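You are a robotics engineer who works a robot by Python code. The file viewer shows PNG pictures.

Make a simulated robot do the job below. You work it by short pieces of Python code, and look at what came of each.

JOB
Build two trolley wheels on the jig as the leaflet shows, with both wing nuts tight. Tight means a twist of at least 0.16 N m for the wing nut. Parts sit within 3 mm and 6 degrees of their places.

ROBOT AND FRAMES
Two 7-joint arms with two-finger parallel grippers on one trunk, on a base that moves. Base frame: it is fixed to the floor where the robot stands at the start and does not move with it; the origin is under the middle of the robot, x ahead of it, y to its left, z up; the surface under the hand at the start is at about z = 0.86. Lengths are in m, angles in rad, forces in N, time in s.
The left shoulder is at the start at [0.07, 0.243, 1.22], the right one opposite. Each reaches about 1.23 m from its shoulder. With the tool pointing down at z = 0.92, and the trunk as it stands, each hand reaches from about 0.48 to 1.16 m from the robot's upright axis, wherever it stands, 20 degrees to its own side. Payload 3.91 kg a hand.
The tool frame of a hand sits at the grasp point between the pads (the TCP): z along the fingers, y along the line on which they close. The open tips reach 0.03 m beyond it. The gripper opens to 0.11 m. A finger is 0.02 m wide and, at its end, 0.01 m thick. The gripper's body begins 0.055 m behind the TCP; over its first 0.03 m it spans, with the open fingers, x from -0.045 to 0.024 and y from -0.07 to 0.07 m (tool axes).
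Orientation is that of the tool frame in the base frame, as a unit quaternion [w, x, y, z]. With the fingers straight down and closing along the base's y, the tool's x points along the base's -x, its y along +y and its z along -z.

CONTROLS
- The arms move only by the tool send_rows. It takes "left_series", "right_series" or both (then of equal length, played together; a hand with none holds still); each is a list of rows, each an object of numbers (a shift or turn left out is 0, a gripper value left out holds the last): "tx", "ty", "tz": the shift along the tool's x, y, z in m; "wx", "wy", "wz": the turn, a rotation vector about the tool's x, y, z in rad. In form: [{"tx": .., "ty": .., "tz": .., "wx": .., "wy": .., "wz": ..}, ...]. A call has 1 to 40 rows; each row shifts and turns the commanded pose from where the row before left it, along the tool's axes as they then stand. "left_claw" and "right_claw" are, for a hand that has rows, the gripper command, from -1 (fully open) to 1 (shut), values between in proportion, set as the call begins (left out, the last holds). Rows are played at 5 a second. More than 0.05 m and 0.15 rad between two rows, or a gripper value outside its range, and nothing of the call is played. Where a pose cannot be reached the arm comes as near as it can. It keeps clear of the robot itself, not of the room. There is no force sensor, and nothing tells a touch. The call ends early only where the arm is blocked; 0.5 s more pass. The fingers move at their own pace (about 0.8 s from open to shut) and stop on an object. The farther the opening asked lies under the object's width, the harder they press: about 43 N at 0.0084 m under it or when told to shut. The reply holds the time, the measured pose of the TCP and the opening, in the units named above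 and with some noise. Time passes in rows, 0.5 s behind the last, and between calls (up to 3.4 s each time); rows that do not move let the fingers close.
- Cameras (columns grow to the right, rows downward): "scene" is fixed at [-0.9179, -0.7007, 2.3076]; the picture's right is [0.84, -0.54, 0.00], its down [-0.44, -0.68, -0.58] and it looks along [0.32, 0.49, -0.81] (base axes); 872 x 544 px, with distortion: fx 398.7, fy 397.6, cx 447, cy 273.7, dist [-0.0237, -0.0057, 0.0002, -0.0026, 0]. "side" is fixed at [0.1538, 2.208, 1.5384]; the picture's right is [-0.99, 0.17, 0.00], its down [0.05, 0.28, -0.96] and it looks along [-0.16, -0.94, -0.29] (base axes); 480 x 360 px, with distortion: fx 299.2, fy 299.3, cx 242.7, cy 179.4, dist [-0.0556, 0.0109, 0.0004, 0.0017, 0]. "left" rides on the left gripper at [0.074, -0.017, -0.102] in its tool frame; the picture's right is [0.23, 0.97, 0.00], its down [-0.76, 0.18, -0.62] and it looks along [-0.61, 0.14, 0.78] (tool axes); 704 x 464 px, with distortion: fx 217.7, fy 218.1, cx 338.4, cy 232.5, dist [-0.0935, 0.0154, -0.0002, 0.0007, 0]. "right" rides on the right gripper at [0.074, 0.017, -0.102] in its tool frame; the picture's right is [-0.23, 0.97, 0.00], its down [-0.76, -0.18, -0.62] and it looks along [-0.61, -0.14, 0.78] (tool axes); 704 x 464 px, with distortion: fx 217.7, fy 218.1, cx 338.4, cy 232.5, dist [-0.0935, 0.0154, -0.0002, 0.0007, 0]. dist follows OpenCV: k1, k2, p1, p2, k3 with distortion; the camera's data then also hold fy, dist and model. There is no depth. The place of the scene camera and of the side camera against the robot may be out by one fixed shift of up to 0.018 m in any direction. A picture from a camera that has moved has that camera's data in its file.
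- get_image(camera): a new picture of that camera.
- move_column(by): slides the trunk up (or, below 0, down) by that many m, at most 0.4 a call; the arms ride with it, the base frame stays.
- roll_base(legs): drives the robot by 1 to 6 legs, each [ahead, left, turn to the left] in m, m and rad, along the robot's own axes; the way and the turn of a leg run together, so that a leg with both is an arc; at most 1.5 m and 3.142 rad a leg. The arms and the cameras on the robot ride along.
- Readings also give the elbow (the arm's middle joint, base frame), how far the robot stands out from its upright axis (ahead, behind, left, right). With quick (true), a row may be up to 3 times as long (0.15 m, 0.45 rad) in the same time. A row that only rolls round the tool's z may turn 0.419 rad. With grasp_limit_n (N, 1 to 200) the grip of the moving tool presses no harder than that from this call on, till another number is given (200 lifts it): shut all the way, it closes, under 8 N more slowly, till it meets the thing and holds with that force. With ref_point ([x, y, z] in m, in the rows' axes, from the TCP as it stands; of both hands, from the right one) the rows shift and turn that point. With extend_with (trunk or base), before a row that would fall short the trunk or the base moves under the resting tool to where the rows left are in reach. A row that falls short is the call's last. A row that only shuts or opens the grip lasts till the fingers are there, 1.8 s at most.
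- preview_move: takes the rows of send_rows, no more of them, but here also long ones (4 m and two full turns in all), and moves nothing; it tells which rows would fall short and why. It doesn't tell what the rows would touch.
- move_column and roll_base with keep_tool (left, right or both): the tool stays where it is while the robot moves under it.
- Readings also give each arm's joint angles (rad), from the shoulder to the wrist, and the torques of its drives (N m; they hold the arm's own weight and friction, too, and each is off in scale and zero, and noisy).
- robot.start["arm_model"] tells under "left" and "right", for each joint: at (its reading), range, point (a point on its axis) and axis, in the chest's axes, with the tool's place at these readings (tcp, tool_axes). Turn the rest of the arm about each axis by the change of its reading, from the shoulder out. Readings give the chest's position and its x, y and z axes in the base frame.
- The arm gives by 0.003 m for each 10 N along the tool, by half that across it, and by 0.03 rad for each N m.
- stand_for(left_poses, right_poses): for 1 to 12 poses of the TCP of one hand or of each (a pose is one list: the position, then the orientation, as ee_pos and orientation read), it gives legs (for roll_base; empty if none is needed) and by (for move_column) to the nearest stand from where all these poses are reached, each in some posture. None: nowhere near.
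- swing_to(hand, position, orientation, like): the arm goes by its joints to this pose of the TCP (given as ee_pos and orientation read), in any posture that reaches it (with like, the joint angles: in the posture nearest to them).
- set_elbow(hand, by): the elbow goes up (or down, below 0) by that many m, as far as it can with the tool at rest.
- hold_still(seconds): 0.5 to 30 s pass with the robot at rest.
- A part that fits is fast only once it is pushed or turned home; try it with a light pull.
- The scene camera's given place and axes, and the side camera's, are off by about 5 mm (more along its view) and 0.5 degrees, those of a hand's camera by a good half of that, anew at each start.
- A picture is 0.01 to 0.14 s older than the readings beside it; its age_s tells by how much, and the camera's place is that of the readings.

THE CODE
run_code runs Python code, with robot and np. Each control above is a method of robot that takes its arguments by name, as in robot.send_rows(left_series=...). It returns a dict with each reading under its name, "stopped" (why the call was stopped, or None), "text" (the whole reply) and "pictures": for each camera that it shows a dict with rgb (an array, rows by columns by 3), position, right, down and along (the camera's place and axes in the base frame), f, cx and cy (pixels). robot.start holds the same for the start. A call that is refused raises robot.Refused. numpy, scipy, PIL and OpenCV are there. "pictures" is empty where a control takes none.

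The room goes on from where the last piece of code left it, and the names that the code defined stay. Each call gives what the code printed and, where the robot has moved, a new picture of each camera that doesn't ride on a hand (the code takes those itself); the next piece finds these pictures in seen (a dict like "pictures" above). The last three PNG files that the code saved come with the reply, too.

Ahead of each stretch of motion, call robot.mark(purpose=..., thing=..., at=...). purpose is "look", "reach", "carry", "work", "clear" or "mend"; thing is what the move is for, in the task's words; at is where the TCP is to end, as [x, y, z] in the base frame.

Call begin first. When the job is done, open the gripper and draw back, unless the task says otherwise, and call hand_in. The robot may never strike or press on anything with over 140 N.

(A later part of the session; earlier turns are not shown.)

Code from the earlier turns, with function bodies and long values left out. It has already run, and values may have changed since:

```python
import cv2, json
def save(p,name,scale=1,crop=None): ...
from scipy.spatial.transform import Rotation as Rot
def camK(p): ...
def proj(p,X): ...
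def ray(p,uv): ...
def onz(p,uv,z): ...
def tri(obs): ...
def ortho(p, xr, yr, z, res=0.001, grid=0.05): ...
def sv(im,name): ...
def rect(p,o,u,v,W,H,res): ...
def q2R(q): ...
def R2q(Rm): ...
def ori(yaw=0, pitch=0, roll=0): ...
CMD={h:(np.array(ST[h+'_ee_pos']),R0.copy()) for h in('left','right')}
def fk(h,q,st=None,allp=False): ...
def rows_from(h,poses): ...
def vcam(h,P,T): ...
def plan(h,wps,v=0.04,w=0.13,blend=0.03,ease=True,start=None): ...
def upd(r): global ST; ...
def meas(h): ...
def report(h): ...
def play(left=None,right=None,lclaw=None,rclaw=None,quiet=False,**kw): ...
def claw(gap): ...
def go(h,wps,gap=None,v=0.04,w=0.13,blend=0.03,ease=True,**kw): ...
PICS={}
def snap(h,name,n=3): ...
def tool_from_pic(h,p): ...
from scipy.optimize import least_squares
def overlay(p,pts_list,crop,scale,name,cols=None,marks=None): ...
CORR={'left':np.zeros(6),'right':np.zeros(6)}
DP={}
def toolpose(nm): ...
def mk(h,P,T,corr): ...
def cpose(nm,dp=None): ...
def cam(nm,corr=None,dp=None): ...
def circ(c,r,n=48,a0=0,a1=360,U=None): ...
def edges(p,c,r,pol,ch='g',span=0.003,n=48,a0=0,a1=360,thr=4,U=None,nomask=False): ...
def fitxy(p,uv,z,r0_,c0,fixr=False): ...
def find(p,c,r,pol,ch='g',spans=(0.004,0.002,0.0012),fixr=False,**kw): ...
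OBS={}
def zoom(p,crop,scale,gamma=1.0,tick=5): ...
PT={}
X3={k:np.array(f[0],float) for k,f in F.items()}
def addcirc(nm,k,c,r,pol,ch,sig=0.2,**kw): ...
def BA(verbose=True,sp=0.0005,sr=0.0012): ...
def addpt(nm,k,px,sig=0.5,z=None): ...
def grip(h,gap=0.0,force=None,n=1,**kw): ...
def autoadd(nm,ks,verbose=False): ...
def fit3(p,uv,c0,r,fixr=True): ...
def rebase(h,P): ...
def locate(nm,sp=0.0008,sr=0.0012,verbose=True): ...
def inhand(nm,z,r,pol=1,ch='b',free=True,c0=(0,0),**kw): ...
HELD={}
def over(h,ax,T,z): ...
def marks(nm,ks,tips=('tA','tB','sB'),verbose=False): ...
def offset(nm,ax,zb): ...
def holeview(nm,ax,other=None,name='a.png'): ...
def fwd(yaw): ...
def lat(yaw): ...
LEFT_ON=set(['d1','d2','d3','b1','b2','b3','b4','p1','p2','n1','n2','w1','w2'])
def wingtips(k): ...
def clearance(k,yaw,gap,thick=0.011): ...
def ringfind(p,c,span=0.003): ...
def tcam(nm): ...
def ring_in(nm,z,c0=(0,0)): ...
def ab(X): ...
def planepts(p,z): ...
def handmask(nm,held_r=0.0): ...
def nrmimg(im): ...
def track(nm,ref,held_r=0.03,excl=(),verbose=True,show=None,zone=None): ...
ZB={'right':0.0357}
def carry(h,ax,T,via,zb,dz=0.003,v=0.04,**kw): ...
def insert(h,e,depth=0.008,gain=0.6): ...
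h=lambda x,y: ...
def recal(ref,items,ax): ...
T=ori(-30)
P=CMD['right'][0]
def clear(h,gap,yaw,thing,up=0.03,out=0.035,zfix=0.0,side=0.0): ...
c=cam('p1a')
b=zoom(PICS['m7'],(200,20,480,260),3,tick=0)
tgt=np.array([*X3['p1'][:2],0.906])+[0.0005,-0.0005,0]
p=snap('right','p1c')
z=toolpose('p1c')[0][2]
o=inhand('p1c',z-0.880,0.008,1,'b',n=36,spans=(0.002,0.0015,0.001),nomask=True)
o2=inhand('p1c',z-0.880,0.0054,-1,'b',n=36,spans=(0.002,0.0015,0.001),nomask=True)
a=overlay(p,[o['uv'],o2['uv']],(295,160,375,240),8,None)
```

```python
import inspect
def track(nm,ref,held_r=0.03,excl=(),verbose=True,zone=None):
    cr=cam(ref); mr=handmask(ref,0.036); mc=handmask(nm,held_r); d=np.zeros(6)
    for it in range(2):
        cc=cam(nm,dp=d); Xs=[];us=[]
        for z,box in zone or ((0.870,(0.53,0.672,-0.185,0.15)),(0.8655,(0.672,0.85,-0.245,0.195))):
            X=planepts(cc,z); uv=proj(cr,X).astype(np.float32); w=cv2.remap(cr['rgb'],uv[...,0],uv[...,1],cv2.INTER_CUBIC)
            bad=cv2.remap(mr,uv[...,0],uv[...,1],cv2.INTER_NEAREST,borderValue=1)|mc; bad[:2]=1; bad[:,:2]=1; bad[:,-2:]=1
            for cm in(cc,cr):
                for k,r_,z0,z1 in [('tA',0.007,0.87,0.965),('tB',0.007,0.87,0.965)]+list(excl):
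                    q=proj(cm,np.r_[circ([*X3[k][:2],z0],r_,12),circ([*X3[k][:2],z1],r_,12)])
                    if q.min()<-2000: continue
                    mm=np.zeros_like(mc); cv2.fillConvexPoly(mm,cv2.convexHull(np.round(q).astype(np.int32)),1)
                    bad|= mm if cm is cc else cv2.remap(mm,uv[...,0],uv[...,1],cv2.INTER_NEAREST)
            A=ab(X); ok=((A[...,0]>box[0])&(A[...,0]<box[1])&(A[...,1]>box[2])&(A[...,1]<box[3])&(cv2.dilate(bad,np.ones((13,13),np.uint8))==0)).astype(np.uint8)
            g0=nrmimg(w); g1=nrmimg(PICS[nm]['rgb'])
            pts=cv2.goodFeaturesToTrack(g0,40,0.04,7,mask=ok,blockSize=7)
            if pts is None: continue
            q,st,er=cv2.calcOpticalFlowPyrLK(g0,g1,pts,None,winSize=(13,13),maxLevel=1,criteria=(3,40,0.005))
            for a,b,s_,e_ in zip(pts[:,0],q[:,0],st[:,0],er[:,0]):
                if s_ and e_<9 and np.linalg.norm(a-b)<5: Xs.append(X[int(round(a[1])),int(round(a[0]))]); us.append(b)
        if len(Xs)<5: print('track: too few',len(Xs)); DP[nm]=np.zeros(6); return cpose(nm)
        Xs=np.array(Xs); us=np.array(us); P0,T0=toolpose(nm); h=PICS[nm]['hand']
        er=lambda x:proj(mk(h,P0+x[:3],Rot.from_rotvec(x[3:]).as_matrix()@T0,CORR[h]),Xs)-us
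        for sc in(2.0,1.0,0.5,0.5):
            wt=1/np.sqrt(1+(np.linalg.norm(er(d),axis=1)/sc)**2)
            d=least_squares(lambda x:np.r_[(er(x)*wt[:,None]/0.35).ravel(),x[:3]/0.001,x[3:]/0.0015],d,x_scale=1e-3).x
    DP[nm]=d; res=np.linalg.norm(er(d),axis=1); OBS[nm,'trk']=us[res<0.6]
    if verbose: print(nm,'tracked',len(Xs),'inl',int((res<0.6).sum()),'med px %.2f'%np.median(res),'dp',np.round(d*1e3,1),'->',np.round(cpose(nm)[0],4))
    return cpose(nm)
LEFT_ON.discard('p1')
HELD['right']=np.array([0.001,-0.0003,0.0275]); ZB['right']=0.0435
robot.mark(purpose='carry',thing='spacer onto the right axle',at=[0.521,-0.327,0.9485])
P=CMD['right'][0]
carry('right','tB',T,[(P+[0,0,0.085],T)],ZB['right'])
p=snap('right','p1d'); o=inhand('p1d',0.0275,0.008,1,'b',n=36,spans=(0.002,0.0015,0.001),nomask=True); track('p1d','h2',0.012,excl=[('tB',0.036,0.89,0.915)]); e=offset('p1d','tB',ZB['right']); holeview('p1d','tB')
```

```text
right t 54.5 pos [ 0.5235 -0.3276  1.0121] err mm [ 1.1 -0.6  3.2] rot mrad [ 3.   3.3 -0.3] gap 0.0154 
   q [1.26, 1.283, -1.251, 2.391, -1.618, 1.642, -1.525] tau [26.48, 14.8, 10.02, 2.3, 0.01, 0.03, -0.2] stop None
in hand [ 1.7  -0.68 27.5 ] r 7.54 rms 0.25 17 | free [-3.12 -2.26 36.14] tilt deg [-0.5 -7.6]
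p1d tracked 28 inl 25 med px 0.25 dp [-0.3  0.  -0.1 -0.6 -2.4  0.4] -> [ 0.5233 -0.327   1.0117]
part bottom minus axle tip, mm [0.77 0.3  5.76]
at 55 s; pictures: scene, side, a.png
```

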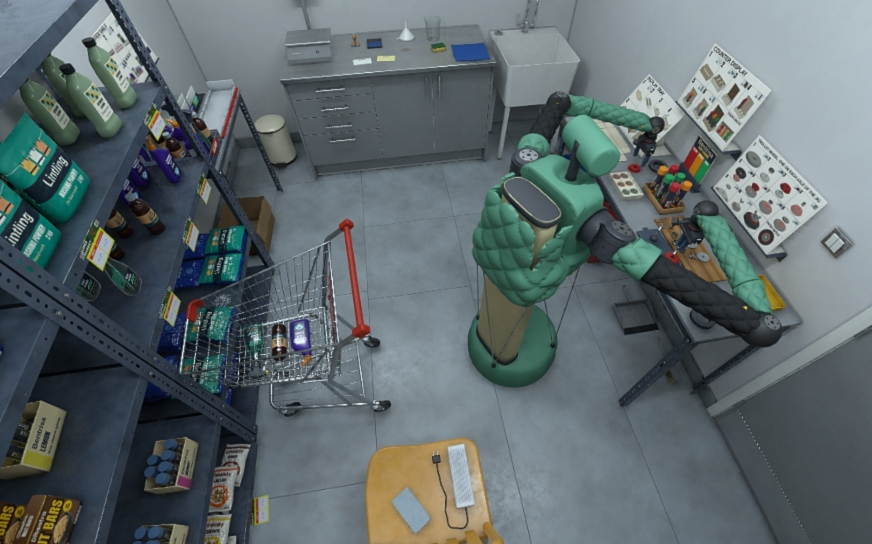

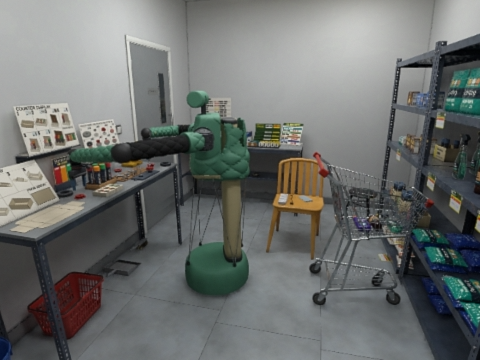

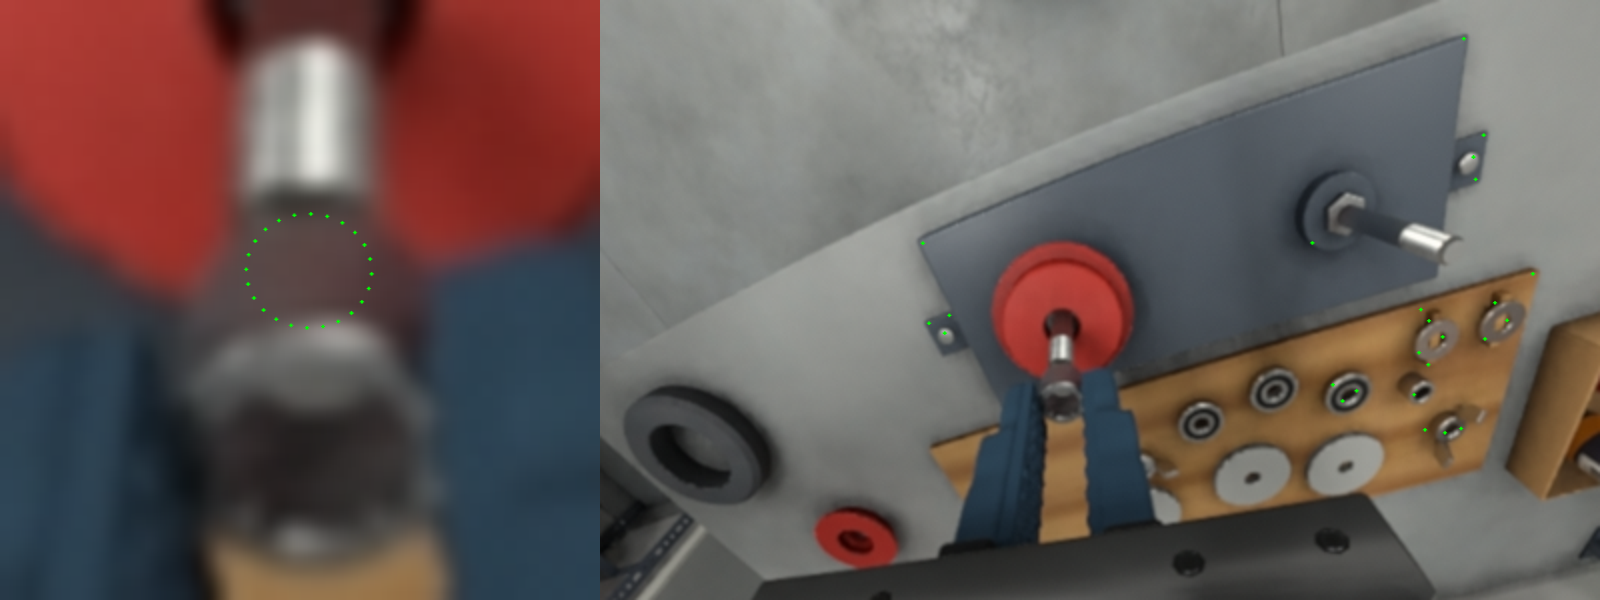

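```python
insert('right',e,0.0095)
p=snap('right','p1e'); track('p1e','h2',0.012,excl=[('tB',0.036,0.89,0.915)]); e=offset('p1e','tB',ZB['right'])
a=zoom(p,(295,150,375,230),7,tick=0)
dz=meas('right')[0][2]-CMD['right'][0][2]; print(dz)
if dz<0.0025:
    P=CMD['right'][0]-0.6*np.array([e[0],e[1],0])
    go('right',[((P[0],P[1],0.905+0.0435+0.0005),T)],v=0.011)
    p=snap('right','p1f'); print(toolpose('p1f')[0]); a=np.hstack([a,zoom(p,(295,150,375,230),7,tick=0)])
sv(a,'a.png')
```

```text
right t 55.5 pos [ 0.5229 -0.3276  1.0005] err mm [ 1.  -0.4  1.1] rot mrad [ 3.   3.3 -0.3] gap 0.0154 
   q [1.244, 1.285, -1.258, 2.393, -1.637, 1.628, -1.527] tau [25.98, 15.7, 10.33, 2.98, -0.11, -0.1, -0.09] stop None
p1e tracked 32 inl 31 med px 0.14 dp [-0.2  0.1  0.1 -0.1 -0.8  1.2] -> [ 0.5227 -0.3271  1.0015]
part bottom minus axle tip, mm [ 0.17  0.11 -4.45]
0.0010711078534658691
right t 57.0 pos [ 0.5212 -0.3273  0.9487] err mm [-0.6 -0.1 -0.3] rot mrad [ 0.5  1.9 -0.3] gap 0.0143 
   q [1.168, 1.279, -1.302, 2.384, -1.74, 1.569, -1.529] tau [25.69, 17.81, 10.32, 2.74, -0.11, -0.2, -0.14] stop None
[ 0.52197544 -0.32644096  0.94947736]
at 57 s; pictures: scene, side, a.png
```

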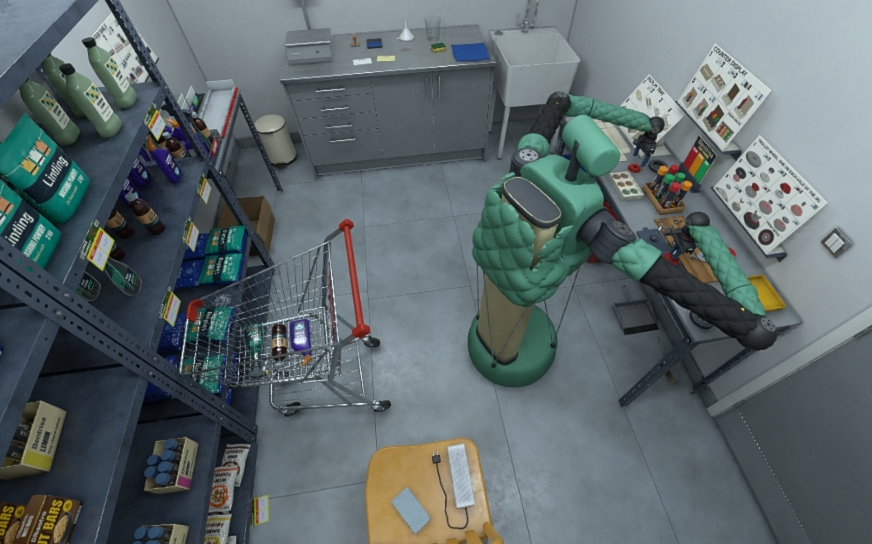

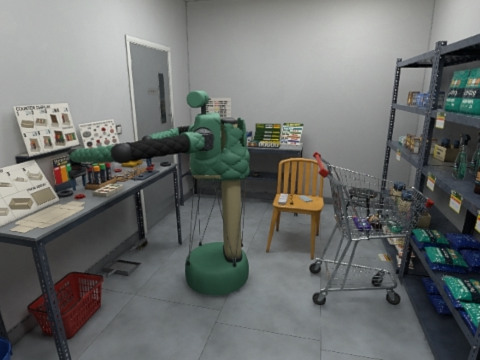

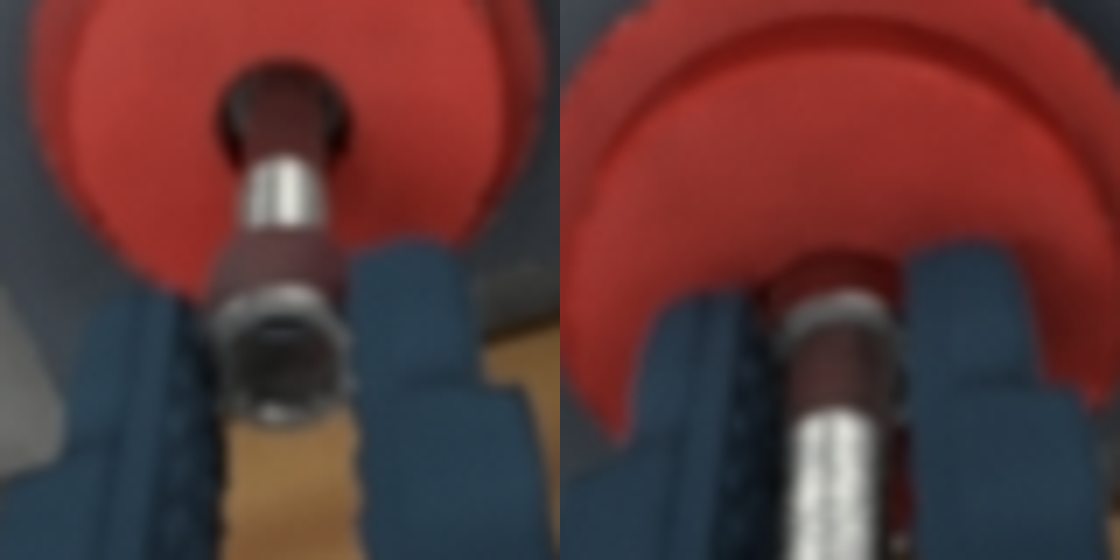

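```python
X3['yB']=np.array([0.41,-0.60,0.882])
for nm,px in(('r0',(316,36)),('v1',(121,63)),('c1',(123,192)),('h1',(146,234))):
    c=cam(nm); o=addcirc(nm,'yB',onz(c,px,0.882),0.030,-1,'g',spans=(0.005,0.003,0.002),n=64,nomask=True,sig=0.4,thr=2); print(nm,o and (np.round(o['c'],4),round(o['r'],4),round(o['rms']*1e3,2),o['n']))
X,e_=tri([(cam(n),PT[n,k][0]) for n,k in PT if k=='yB']); print(X,e_); X3['yB']=X
ims=[]
for nm in('r0','v1','c1','k1'):
    c=cam(nm); q=np.round(proj(c,X)).astype(int); x0=max(q[0]-60,0); y0=max(q[1]-65,0)
    ims.append(overlay(c,[proj(c,circ(X,0.030)),proj(c,circ([*X[:2],0.8585],0.030)),proj(c,circ([*X[:2],X[2]-0.004],0.049)),proj(c,circ([*X[:2],0.8625],0.049))],(x0,y0,x0+130,y0+130),4,None))
sv(np.vstack([np.hstack(ims[:2]),np.hstack(ims[2:])]),'a.png')
print(robot.preview_move(right_series=rows_from('right',[(np.array([0.53,-0.36,1.02]),ori(-30)),(np.array([*X[:2],0.96]),ori(-30)),(np.array([*X[:2],0.90]),ori(-30))]))['text'])
```

```text
r0 (array([ 0.4144, -0.5974,  0.882 ]), np.float64(0.0307), 0.24, 44)
v1 (array([ 0.4138, -0.5961,  0.882 ]), np.float64(0.0293), 0.21, 39)
c1 (array([ 0.4135, -0.5948,  0.882 ]), np.float64(0.029), 0.38, 48)
h1 (array([ 0.4129, -0.5939,  0.882 ]), np.float64(0.0289), 0.35, 50)
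[ 0.41308214 -0.59743623  0.87985903] [0.0011187173063774134, 0.00026144860621429215, 0.00044668928118015404, 0.000728237111410877]
every row is in reach
at 57 s; pictures: scene, side, a.png
```

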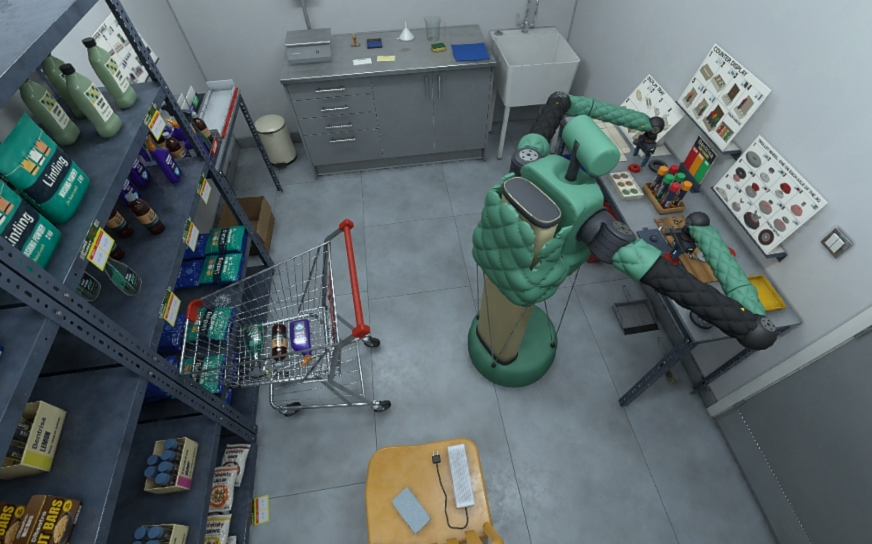

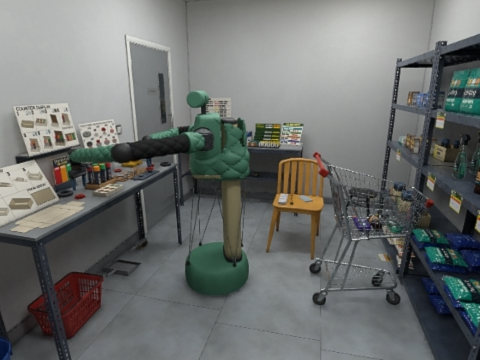

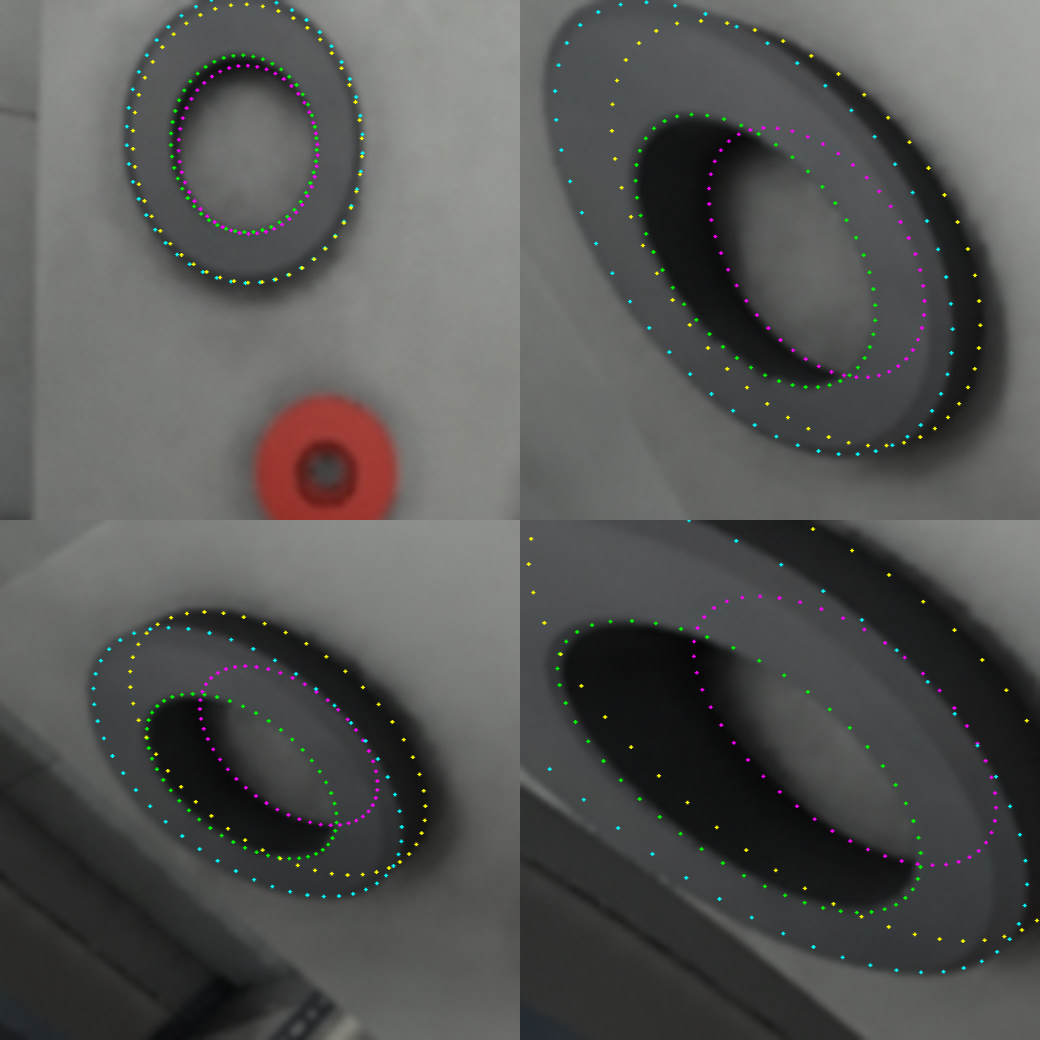

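```python
robot.mark(purpose='clear',thing='spacer on the right axle',at=(CMD['right'][0]+[0,0,0.07]).tolist())
grip('right',0.035)
p=snap('right','p1g')
robot.mark(purpose='reach',thing='first tyre',at=[*X3['yB'][:2],0.896])
P=CMD['right'][0]; Y=X3['yB']
go('right',[(P+[0,0,0.075],T),((*Y[:2],0.985),T),((*Y[:2],0.93),T)],gap=0.11,blend=[0.03,0.04])
p=snap('right','y1'); c=cam('y1'); print(toolpose('y1')[0])
o=find(c,Y,0.030,-1,'g',spans=(0.004,0.002),n=64,nomask=True,thr=2,a0=-150,a1=90); print(o['c'],o['r'],o['rms'],o['n'])
a=overlay(c,[o['uv'],proj(c,circ([*Y[:2],0.876],0.0495))],(200,80,480,280),3,None); sv(np.hstack([zoom(PICS['p1g'],(285,150,385,250),6,tick=0),a]),'a.png')
```

```text
right t 57.6 pos [ 0.5223 -0.3268  0.9484] err mm [ 0.5  0.4 -0.6] rot mrad [ 3.   3.3 -0.3] gap 0.0344 
   q [1.166, 1.279, -1.302, 2.382, -1.74, 1.567, -1.531] tau [24.62, 19.2, 10.63, 4.64, -0.15, -0.21, -0.09] stop None
right t 60.5 pos [ 0.4137 -0.5974  0.9336] err mm [0.6 0.  3.6] rot mrad [ 0.   0.  -0.3] gap 0.1099 
   q [1.096, 1.869, -1.396, 2.299, -1.665, 1.264, -2.162] tau [6.31, 26.37, 10.62, 1.05, -0.04, -0.01, -0.22] stop None
[ 0.41414726 -0.59740924  0.93347413]
[ 0.41204232 -0.59755935  0.87985903] 0.02964508274971343 0.00013573548191994037 51
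at 60 s; pictures: scene, side, a.png
```

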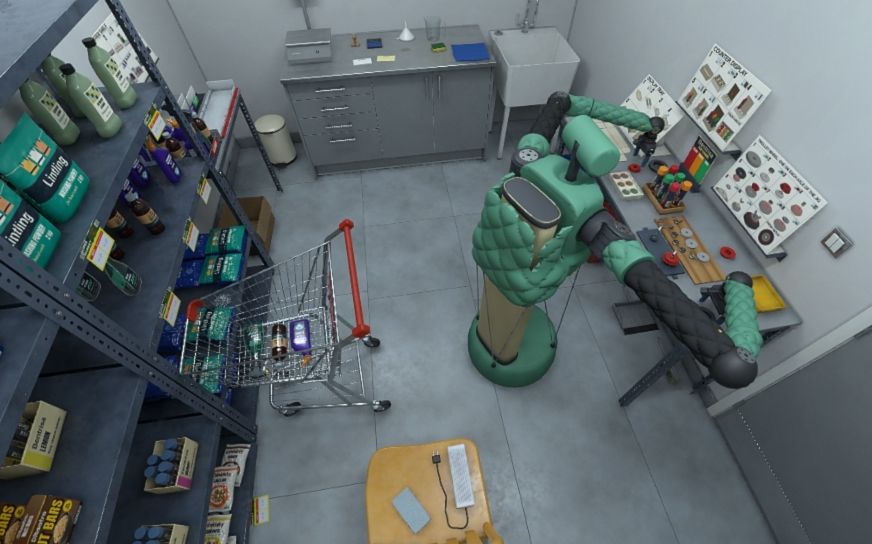

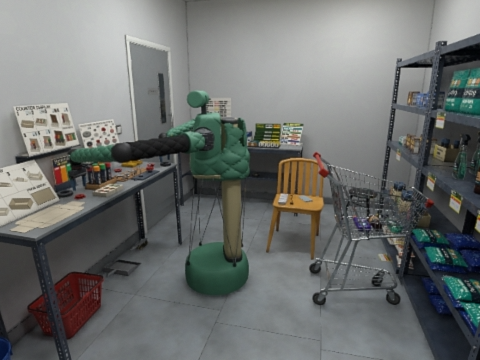

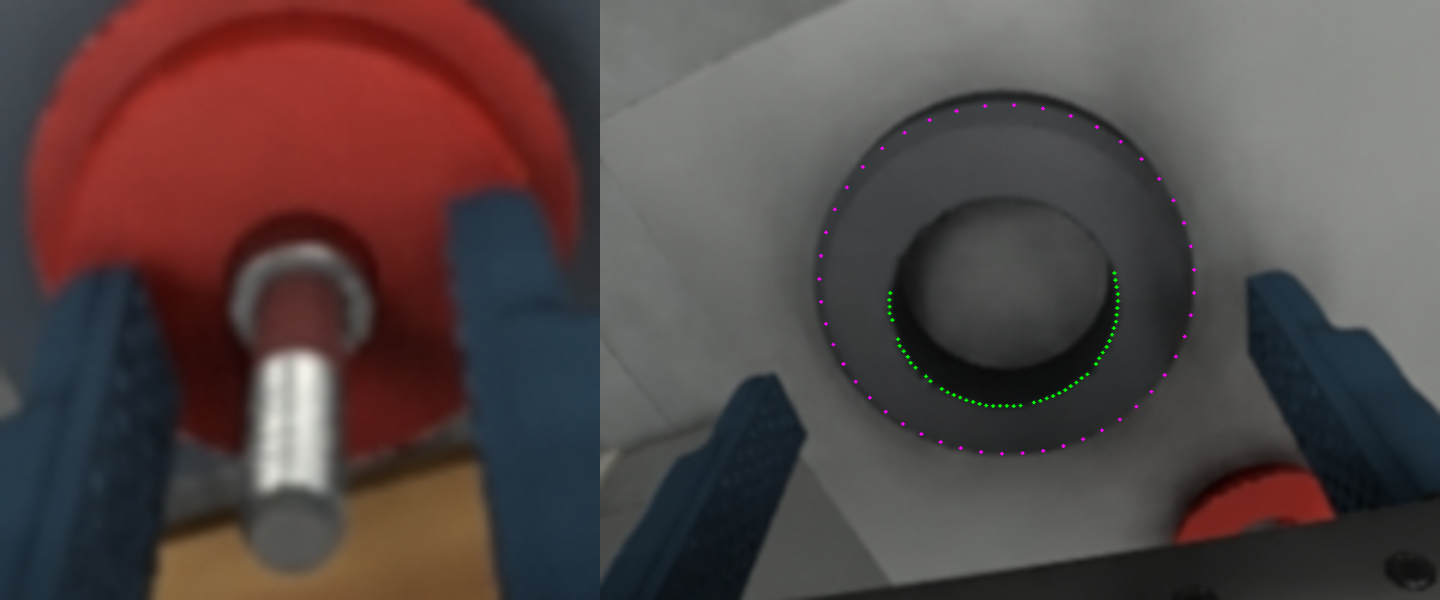

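```python
tgt=np.array([0.4120,-0.5976,0.896])
go('right',[(tgt,T)],v=0.011)
p=snap('right','y2'); z=toolpose('y2')[0][2]; o=inhand('y2',z-0.880,0.0297,-1,'g',n=64,nomask=True,thr=2,a0=70,a1=290)
assert abs(o['c'][0])<0.003 and abs(o['c'][1])<0.004 and abs(meas('right')[0][2]-tgt[2])<0.003
grip('right',0,25)
p=snap('right','y3'); z=toolpose('y3')[0][2]; print(z); o=inhand('y3',z-0.880,0.0297,-1,'g',n=64,nomask=True,thr=2,a0=70,a1=290)
o2=inhand('y3',z-0.880,0.045,1,'g',n=64,nomask=True,thr=0.8,spans=(0.002,0.0015))
overlay(p,[o['uv'],o2['uv']],(230,110,440,280),5,'a.png');
```

```text
right t 61.9 pos [ 0.4144 -0.596   0.8978] err mm [2.4 1.6 1.8] rot mrad [ 0.5  1.9 -0.3] gap 0.1099 
   q [1.054, 1.847, -1.438, 2.281, -1.714, 1.201, -2.147] tau [6.01, 29.55, 10.57, 3.56, 0.03, -0.21, -0.04] stop None
in hand [ 0.24 -0.22 17.91] r 29.48 rms 0.16 51 | free [-0.79 -0.38 18.89] tilt deg [ 1.  -0.1]
right t 63.1 pos [ 0.413  -0.5992  0.8978] err mm [ 1.  -1.6  1.8] rot mrad [ 3.5  5.3 -0.3] gap 0.0986 
   q [1.054, 1.845, -1.438, 2.278, -1.71, 1.201, -2.15] tau [6.82, 31.07, 10.74, 2.38, -0.01, -0.19, -0.04] stop None
0.8975940661490551
in hand [ 0.09 -0.36 17.59] r 29.59 rms 0.14 56 | free [-0.11 -0.37 18.16] tilt deg [-0.4 -0.4]
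in hand [-0.55 -0.57 17.59] r 46.71 rms 0.11 27 | free [ 2.26  0.15 12.21] tilt deg [-1.5  1. ]
at 63 s; pictures: scene, side, a.png
```

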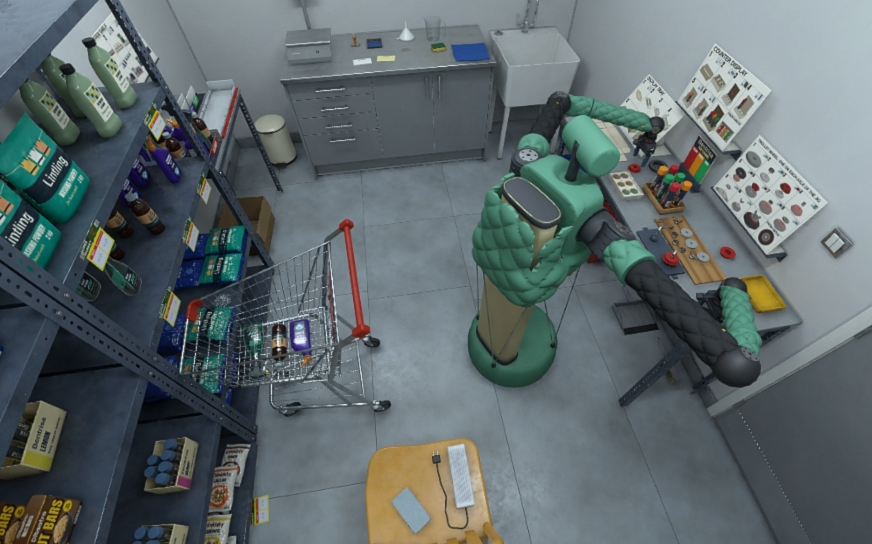

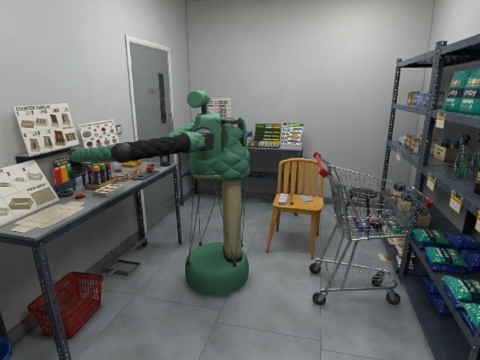

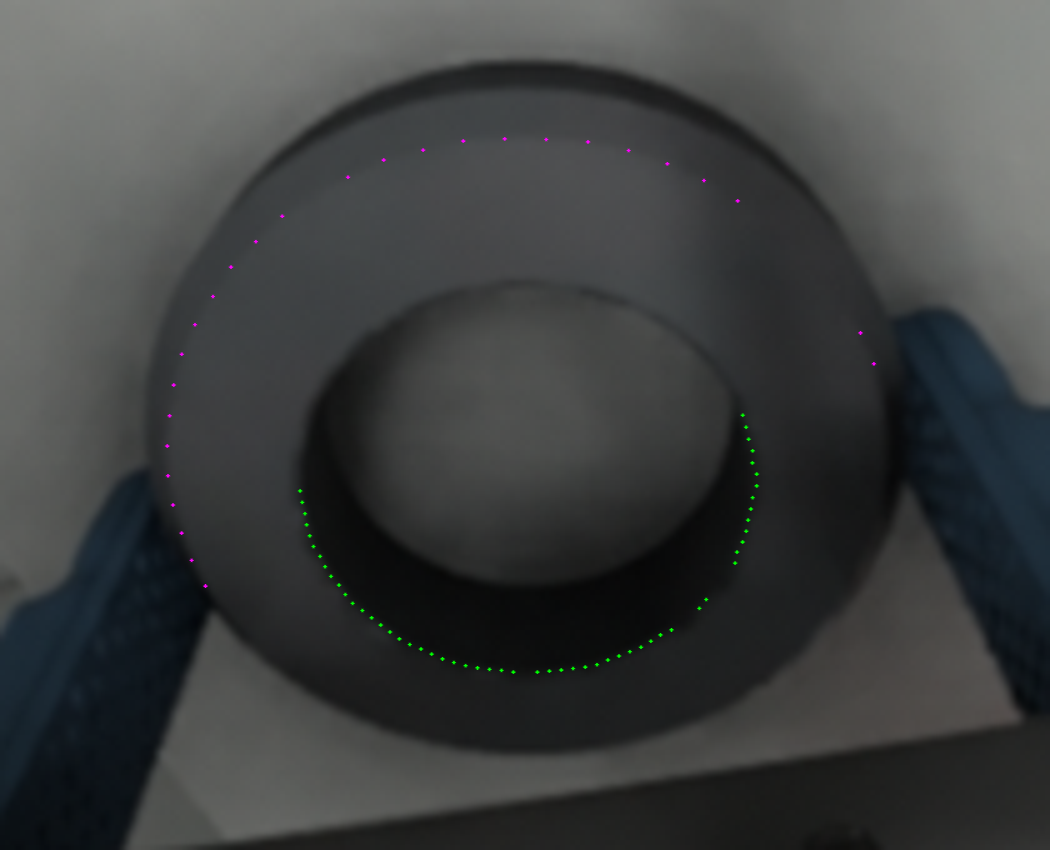

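```python
def edgez(c,cxy,r,z0,pol,ch,a0,a1,span=0.003,thr=1.5):
    z=z0
    for it in range(3):
        uv=edges(c,[*cxy,z],r,pol,ch,span,40,a0,a1,thr,nomask=True)
        s=least_squares(lambda x:np.linalg.norm(onz(c,uv,x[0])[:,:2]-cxy,axis=1)-r,[z],x_scale=1e-3,loss='soft_l1',f_scale=2e-4); z=s.x[0]; span=0.002
    return z,len(uv),s.fun.std()
HELD['right']=np.array([0.0000,-0.00036,0.0178])
print(edgez(tcam('y3'),HELD['right'][:2],0.0295,0.040,1,'g',130,230))
ZB['right']=0.0403
robot.mark(purpose='carry',thing='tyre onto the right hub half',at=[0.521,-0.327,0.940])
P=CMD['right'][0]; H=over('right','tB',T,0.9625+ZB['right'])
poses=plan('right',[(P+[0.01,0.03,0.115],T),(H+[0,0,0.022],T),(H+[0,0,-0.01],T)],blend=[0.06,0.022])
poses+=plan('right',[(over('right','tB',T,0.9125+ZB['right']+0.003),T)],v=0.012,start=poses[-1])
play(right=poses)
p=snap('right','y4'); track('y4','m4',0.052,excl=[('tB',0.036,0.89,0.915)]); e=offset('y4','tB',ZB['right'])
o=inhand('y4',0.0178,0.0297,-1,'g',n=64,nomask=True,thr=2,a0=70,a1=290)
c=cam('y4'); overlay(c,[proj(c,circ([*X3['tB'][:2],0.9125],0.0283)),proj(c,circ(X3['tB'],0.004,24)),proj(c,circ([*X3['tB'][:2],0.921],0.008,24))],(230,110,440,280),5,'a.png');
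```

```text
(np.float64(0.038825836606936), 40, np.float64(9.261773389577028e-05))
right t 66.7 pos [ 0.5208 -0.3283  0.9573] err mm [-0.7 -1.9  1.5] rot mrad [ 0.   0.  -0.3] gap 0.0986 
   q [1.138, 1.281, -1.262, 2.386, -1.74, 1.581, -1.534] tau [26.35, 20.38, 10.84, 3.58, 0.03, -0.26, -0.14] stop None
y4 tracked 31 inl 26 med px 0.24 dp [ 0.6 -0.5 -0.5 -1.7 -0.4  0.2] -> [ 0.5219 -0.3277  0.9564]
part bottom minus axle tip, mm [  0.44  -1.27 -46.34]
in hand [ 0.11 -0.43 17.8 ] r 29.6 rms 0.07 60 | free [-0.05 -0.51 18.12] tilt deg [-0.1  0.2]
at 67 s; pictures: scene, side, a.png
```

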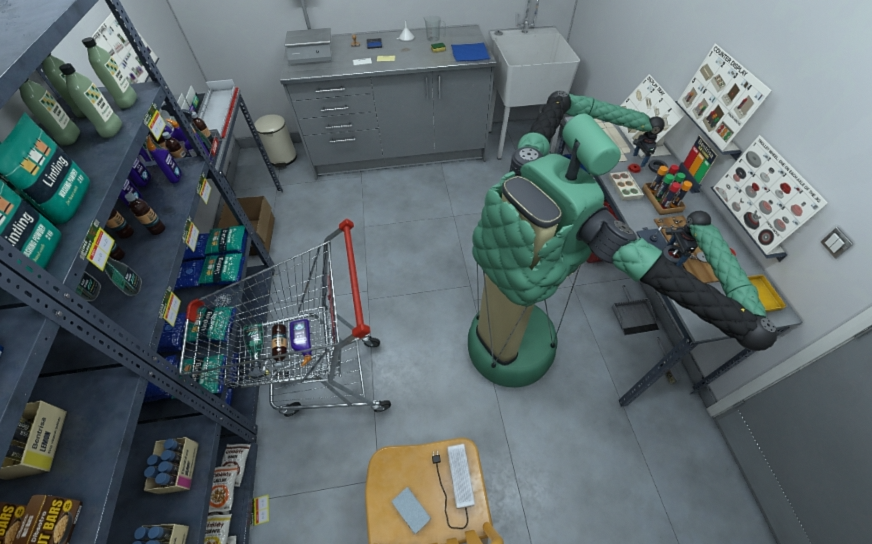

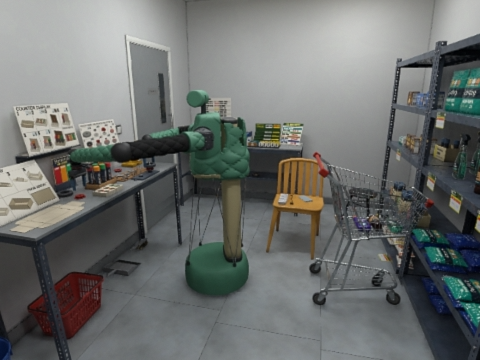

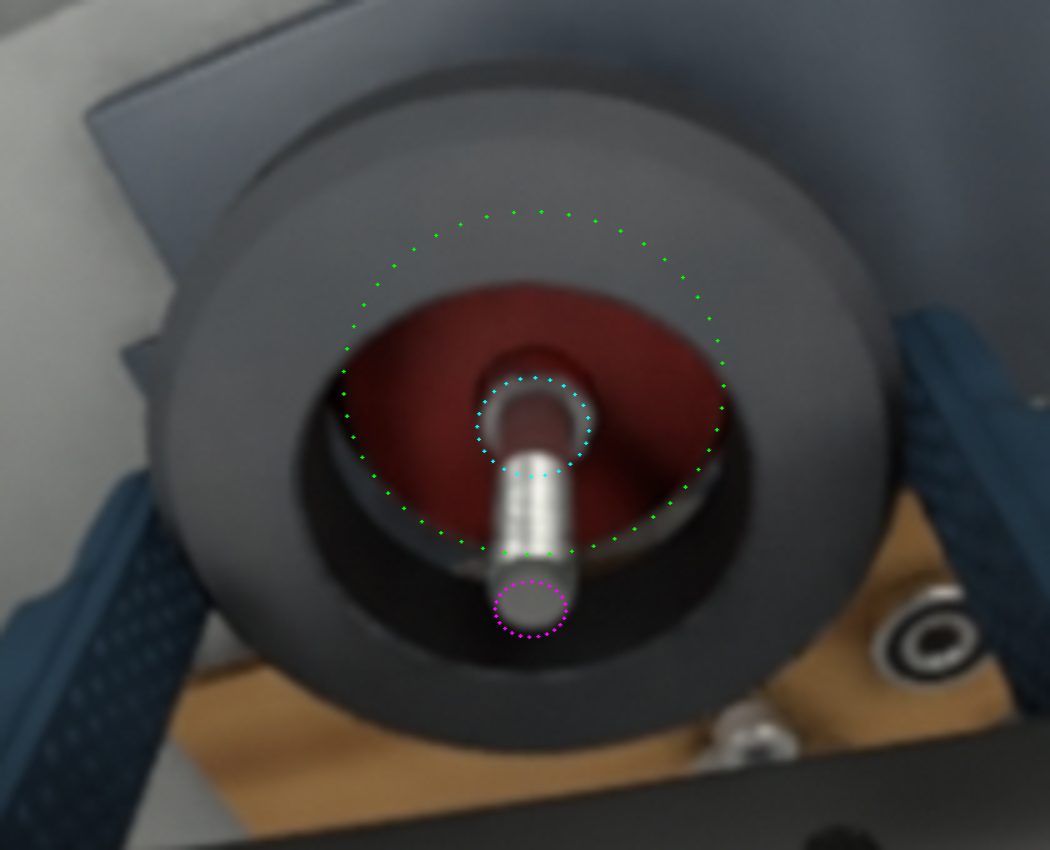

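```python
insert('right',e,0.0085,gain=0.7)
dz=meas('right')[0][2]-CMD['right'][0][2]
p=snap('right','y5'); track('y5','m4',0.052,excl=[('tB',0.036,0.89,0.915)]); e=offset('y5','tB',ZB['right'])
if dz<0.002:
    P=CMD['right'][0]-0.5*np.array([e[0],e[1],0])
    play(right=[(np.array([P[0],P[1],z]),T) for z in(0.9435,0.940,0.937)])
    p=snap('right','y6'); print(toolpose('y6')[0]); o=inhand('y6',0.0178,0.0297,-1,'g',n=64,nomask=True,thr=2,a0=70,a1=290)
sv(zoom(p,(230,110,440,280),5,tick=0),'a.png')
```

```text
right t 67.6 pos [ 0.522  -0.3265  0.9479] err mm [ 0.8 -1.   0.6] rot mrad [-1.6 -5.8 -0.3] gap 0.0986 
   q [1.126, 1.278, -1.267, 2.386, -1.759, 1.571, -1.531] tau [24.94, 20.46, 9.9, 4.72, 0.15, 0.01, -0.15] stop None
y5 tracked 30 inl 30 med px 0.16 dp [ 0.3  0.6 -0.7  0.2  1.2  0.3] -> [ 0.5214 -0.3259  0.9482]
part bottom minus axle tip, mm [ -0.06   0.47 -54.56]
right t 68.5 pos [ 0.521  -0.3256  0.9396] err mm [-0.3  0.2  2.6] rot mrad [ 0.   0.  -0.3] gap 0.0986 
   q [1.129, 1.276, -1.295, 2.377, -1.772, 1.555, -1.532] tau [24.73, 19.38, 10.08, 4.09, -0.16, -0.21, -0.13] stop None
[ 0.52158768 -0.32596699  0.93997228]
in hand [ 0.05 -0.41 17.8 ] r 29.61 rms 0.09 48 | free [ 1.000e-02 -5.300e-01  1.813e+01] tilt deg [-0.4  0.3]
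at 69 s; pictures: scene, side, a.png
```

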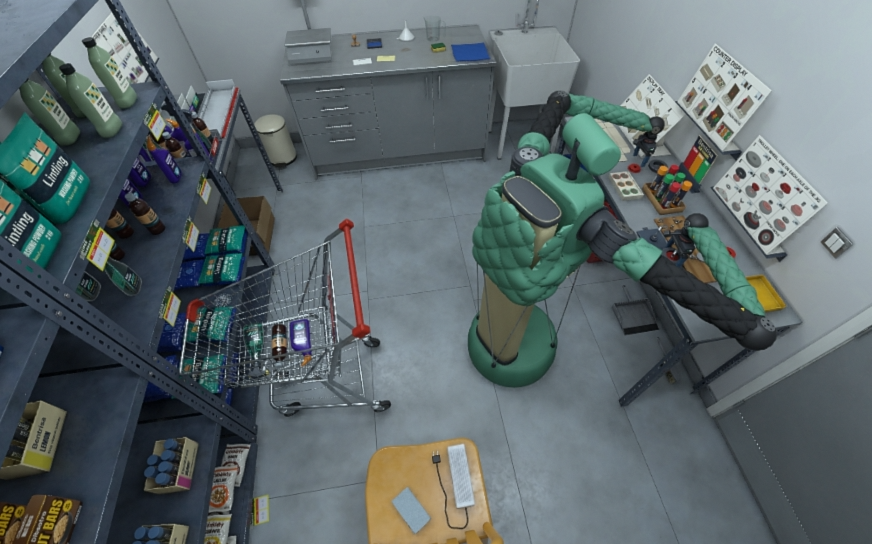

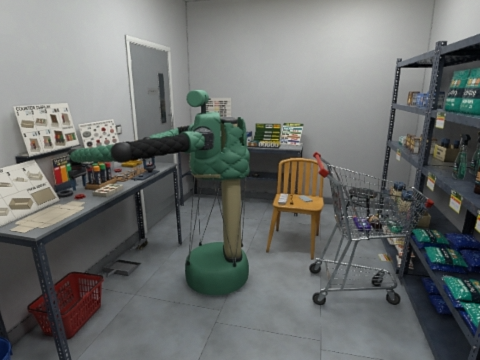

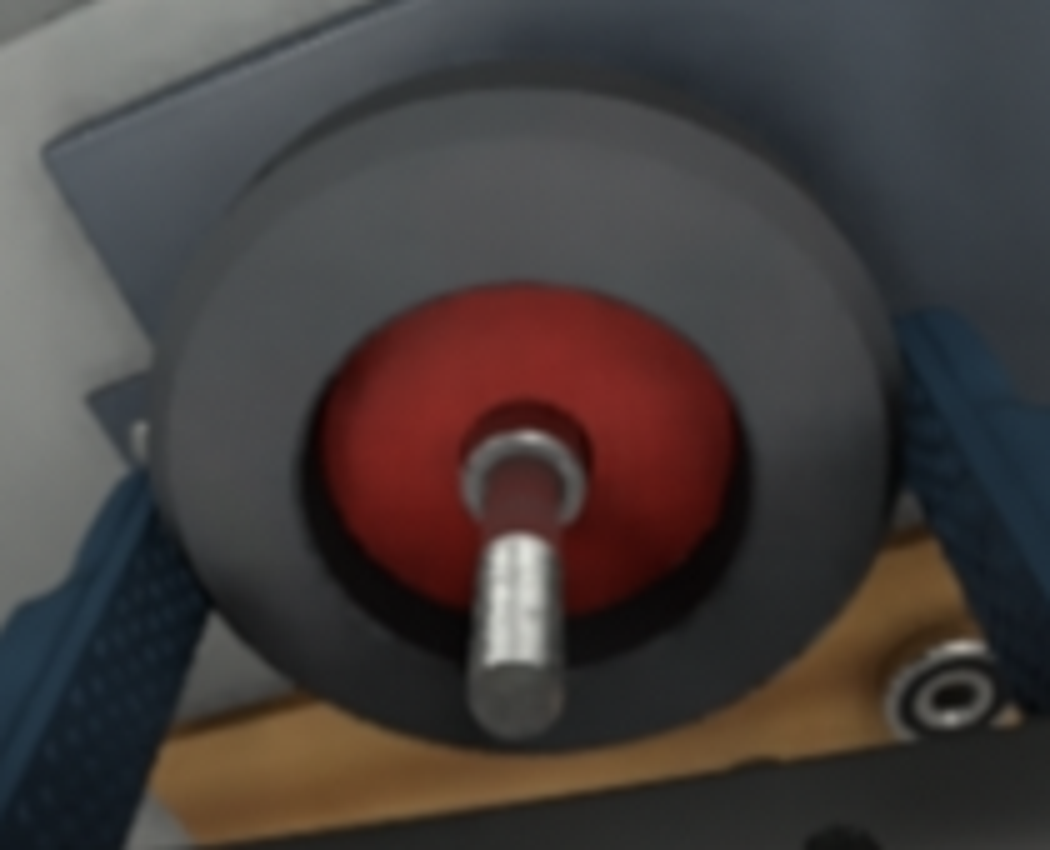

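```python
clear('right',0.11,-30,'tyre on the right wheel',up=0.066,out=0.012,zfix=0.002,side=-0.015)
p=snap('right','y7'); c=cam('y7'); o=find(c,[*X3['tB'][:2],0.922],0.0296,-1,'g',n=64,nomask=True,thr=2,a0=-150,a1=90,spans=(0.003,0.002)); print(o['c'],o['r'],o['n'])
X3['uB']=np.array([0.548,-0.592,0.8743]); X3['uA']=np.array([0.811,-0.4415,0.8743])
robot.mark(purpose='reach',thing='first upper hub half',at=[*X3['uB'][:2],0.902])
go('right',[((*X3['uB'][:2],0.975),T),((*X3['uB'][:2],0.925),T)],gap=0.088,blend=0.04)
p=snap('right','u1'); c=cam('u1'); print(toolpose('u1')[0])
o=find(c,X3['uB'],0.035,1,'r',spans=(0.004,0.002),n=64,nomask=True,a0=-150,a1=90); print(o['c'],o['r'],o['rms'],o['n'])
o2=find(c,o['c'],0.0153,-1,'r',spans=(0.003,0.002),n=48,nomask=True,thr=2); print(o2['c'],o2['r'],o2['rms'],o2['n'])
a=overlay(c,[o['uv'],o2['uv']],(240,100,440,260),4,None); sv(np.hstack([zoom(PICS['y7'],(240,70,440,230),4,tick=0),a]),'a.png')
```

```text
right t 70.2 pos [ 0.5254 -0.3467  1.0055] err mm [ 1.2 -1.9  0.5] rot mrad [2.4 1.4 1.6] gap 0.1101 
   q [1.201, 1.318, -1.215, 2.382, -1.642, 1.63, -1.573] tau [24.73, 17.66, 10.52, 1.8, 0.12, -0.12, -0.17] stop None
[ 0.52193309 -0.32605876  0.922     ] 0.029773071613986866 53
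right t 72.4 pos [ 0.5491 -0.5922  0.9267] err mm [ 1.1 -0.2  1.7] rot mrad [4.4 0.9 3.6] gap 0.0878 
   q [1.023, 1.609, -1.237, 2.077, -1.658, 1.368, -2.142] tau [17.67, 32.93, 11.86, 2.15, 0.01, -0.2, -0.09] stop None
[ 0.54876151 -0.59246305  0.92748732]
[ 0.54791693 -0.59160823  0.8743    ] 0.034624785044111234 7.765816869880714e-05 63
[ 0.54778818 -0.59160968  0.8743    ] 0.015486384389884172 0.00018450281465169643 39
at 72 s; pictures: scene, side, a.png
```

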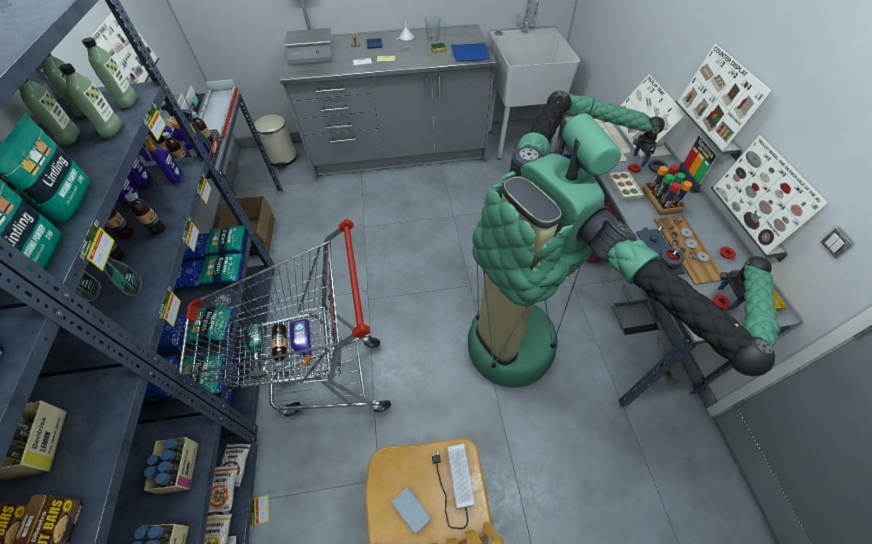

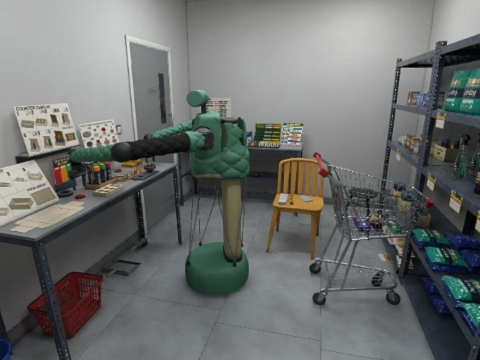

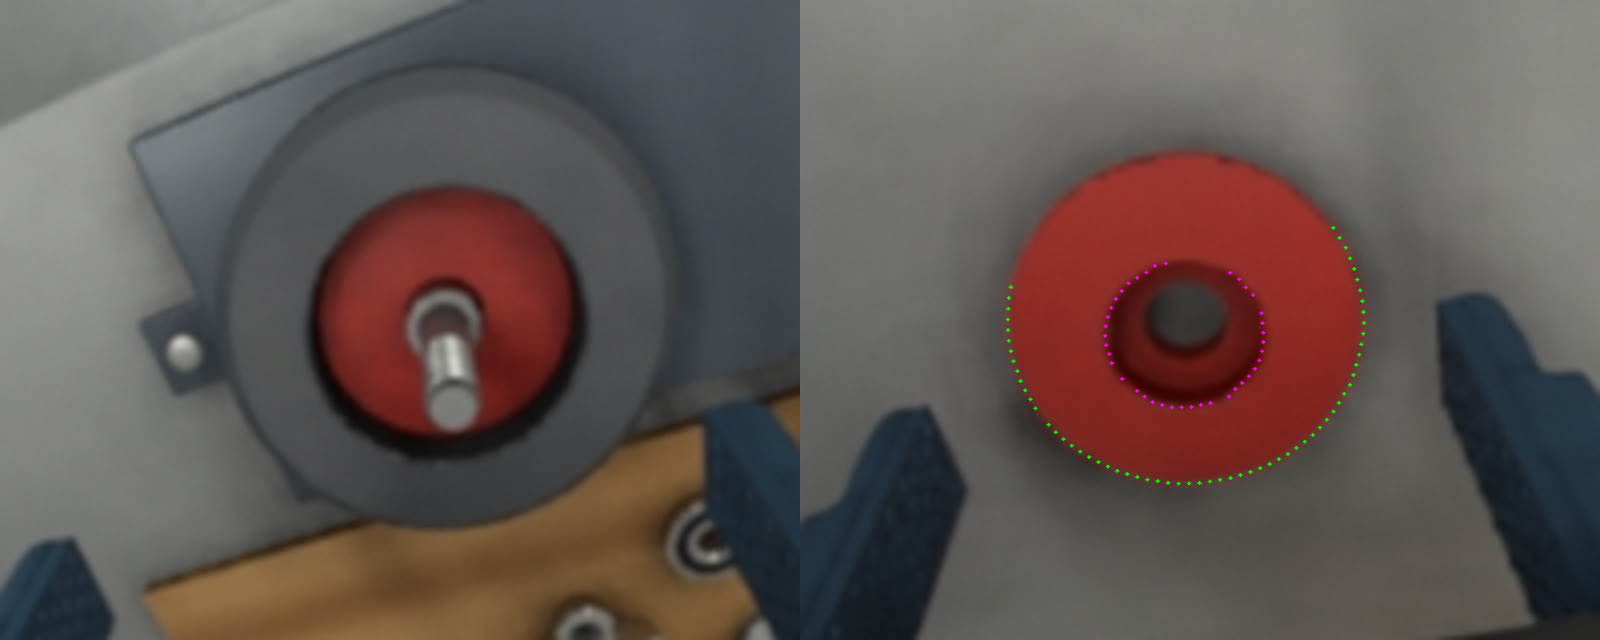

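```python
tgt=np.array([0.5473,-0.5916,0.9002])
go('right',[(tgt,T)],v=0.009)
p=snap('right','u2'); z=toolpose('u2')[0][2]; o=inhand('u2',z-0.8743,0.0347,1,'r',n=64,nomask=True,a0=70,a1=290)
assert abs(o['c'][0])<0.003 and abs(o['c'][1])<0.004 and abs(meas('right')[0][2]-tgt[2])<0.003
grip('right',0,25)
p=snap('right','u3'); z=toolpose('u3')[0][2]; print(z); o=inhand('u3',z-0.8743,0.0347,1,'r',n=64,a0=70,a1=290); o2=inhand('u3',z-0.8743,0.0154,-1,'r',n=48,nomask=True,thr=2)
overlay(p,[o['uv'],o2['uv']],(250,130,420,270),5,'a.png');
```

```text
right t 73.4 pos [ 0.5463 -0.5912  0.9023] err mm [-1.   0.4  2.1] rot mrad [4.9 2.8 3.6] gap 0.0878 
   q [0.995, 1.597, -1.255, 2.07, -1.684, 1.33, -2.133] tau [17.96, 35.08, 11.62, 3.06, -0.13, -0.09, -0.09] stop None
in hand [-0.32 -1.55 28.39] r 34.6 rms 0.08 63 | free [-0.65 -1.54 28.94] tilt deg [-0.1 -0.4]
right t 74.7 pos [ 0.5467 -0.5912  0.9028] err mm [-0.6  0.4  2.6] rot mrad [4.4 0.9 3.6] gap 0.067 
   q [0.995, 1.597, -1.253, 2.07, -1.684, 1.33, -2.133] tau [18.31, 34.87, 12.03, 2.88, -0.01, -0.09, -0.04] stop None
0.9031447414626561
in hand [-1.01 -0.18 28.84] r 34.32 rms 0.11 51 | free [-1.71 -0.37 30.14] tilt deg [-0.1  0. ]
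in hand [-0.43 -0.08 28.84] r 15.36 rms 0.16 39 | free [-0.4  -0.07 28.86] tilt deg [ 0.6 -0.1]
at 75 s; pictures: scene, side, a.png
```

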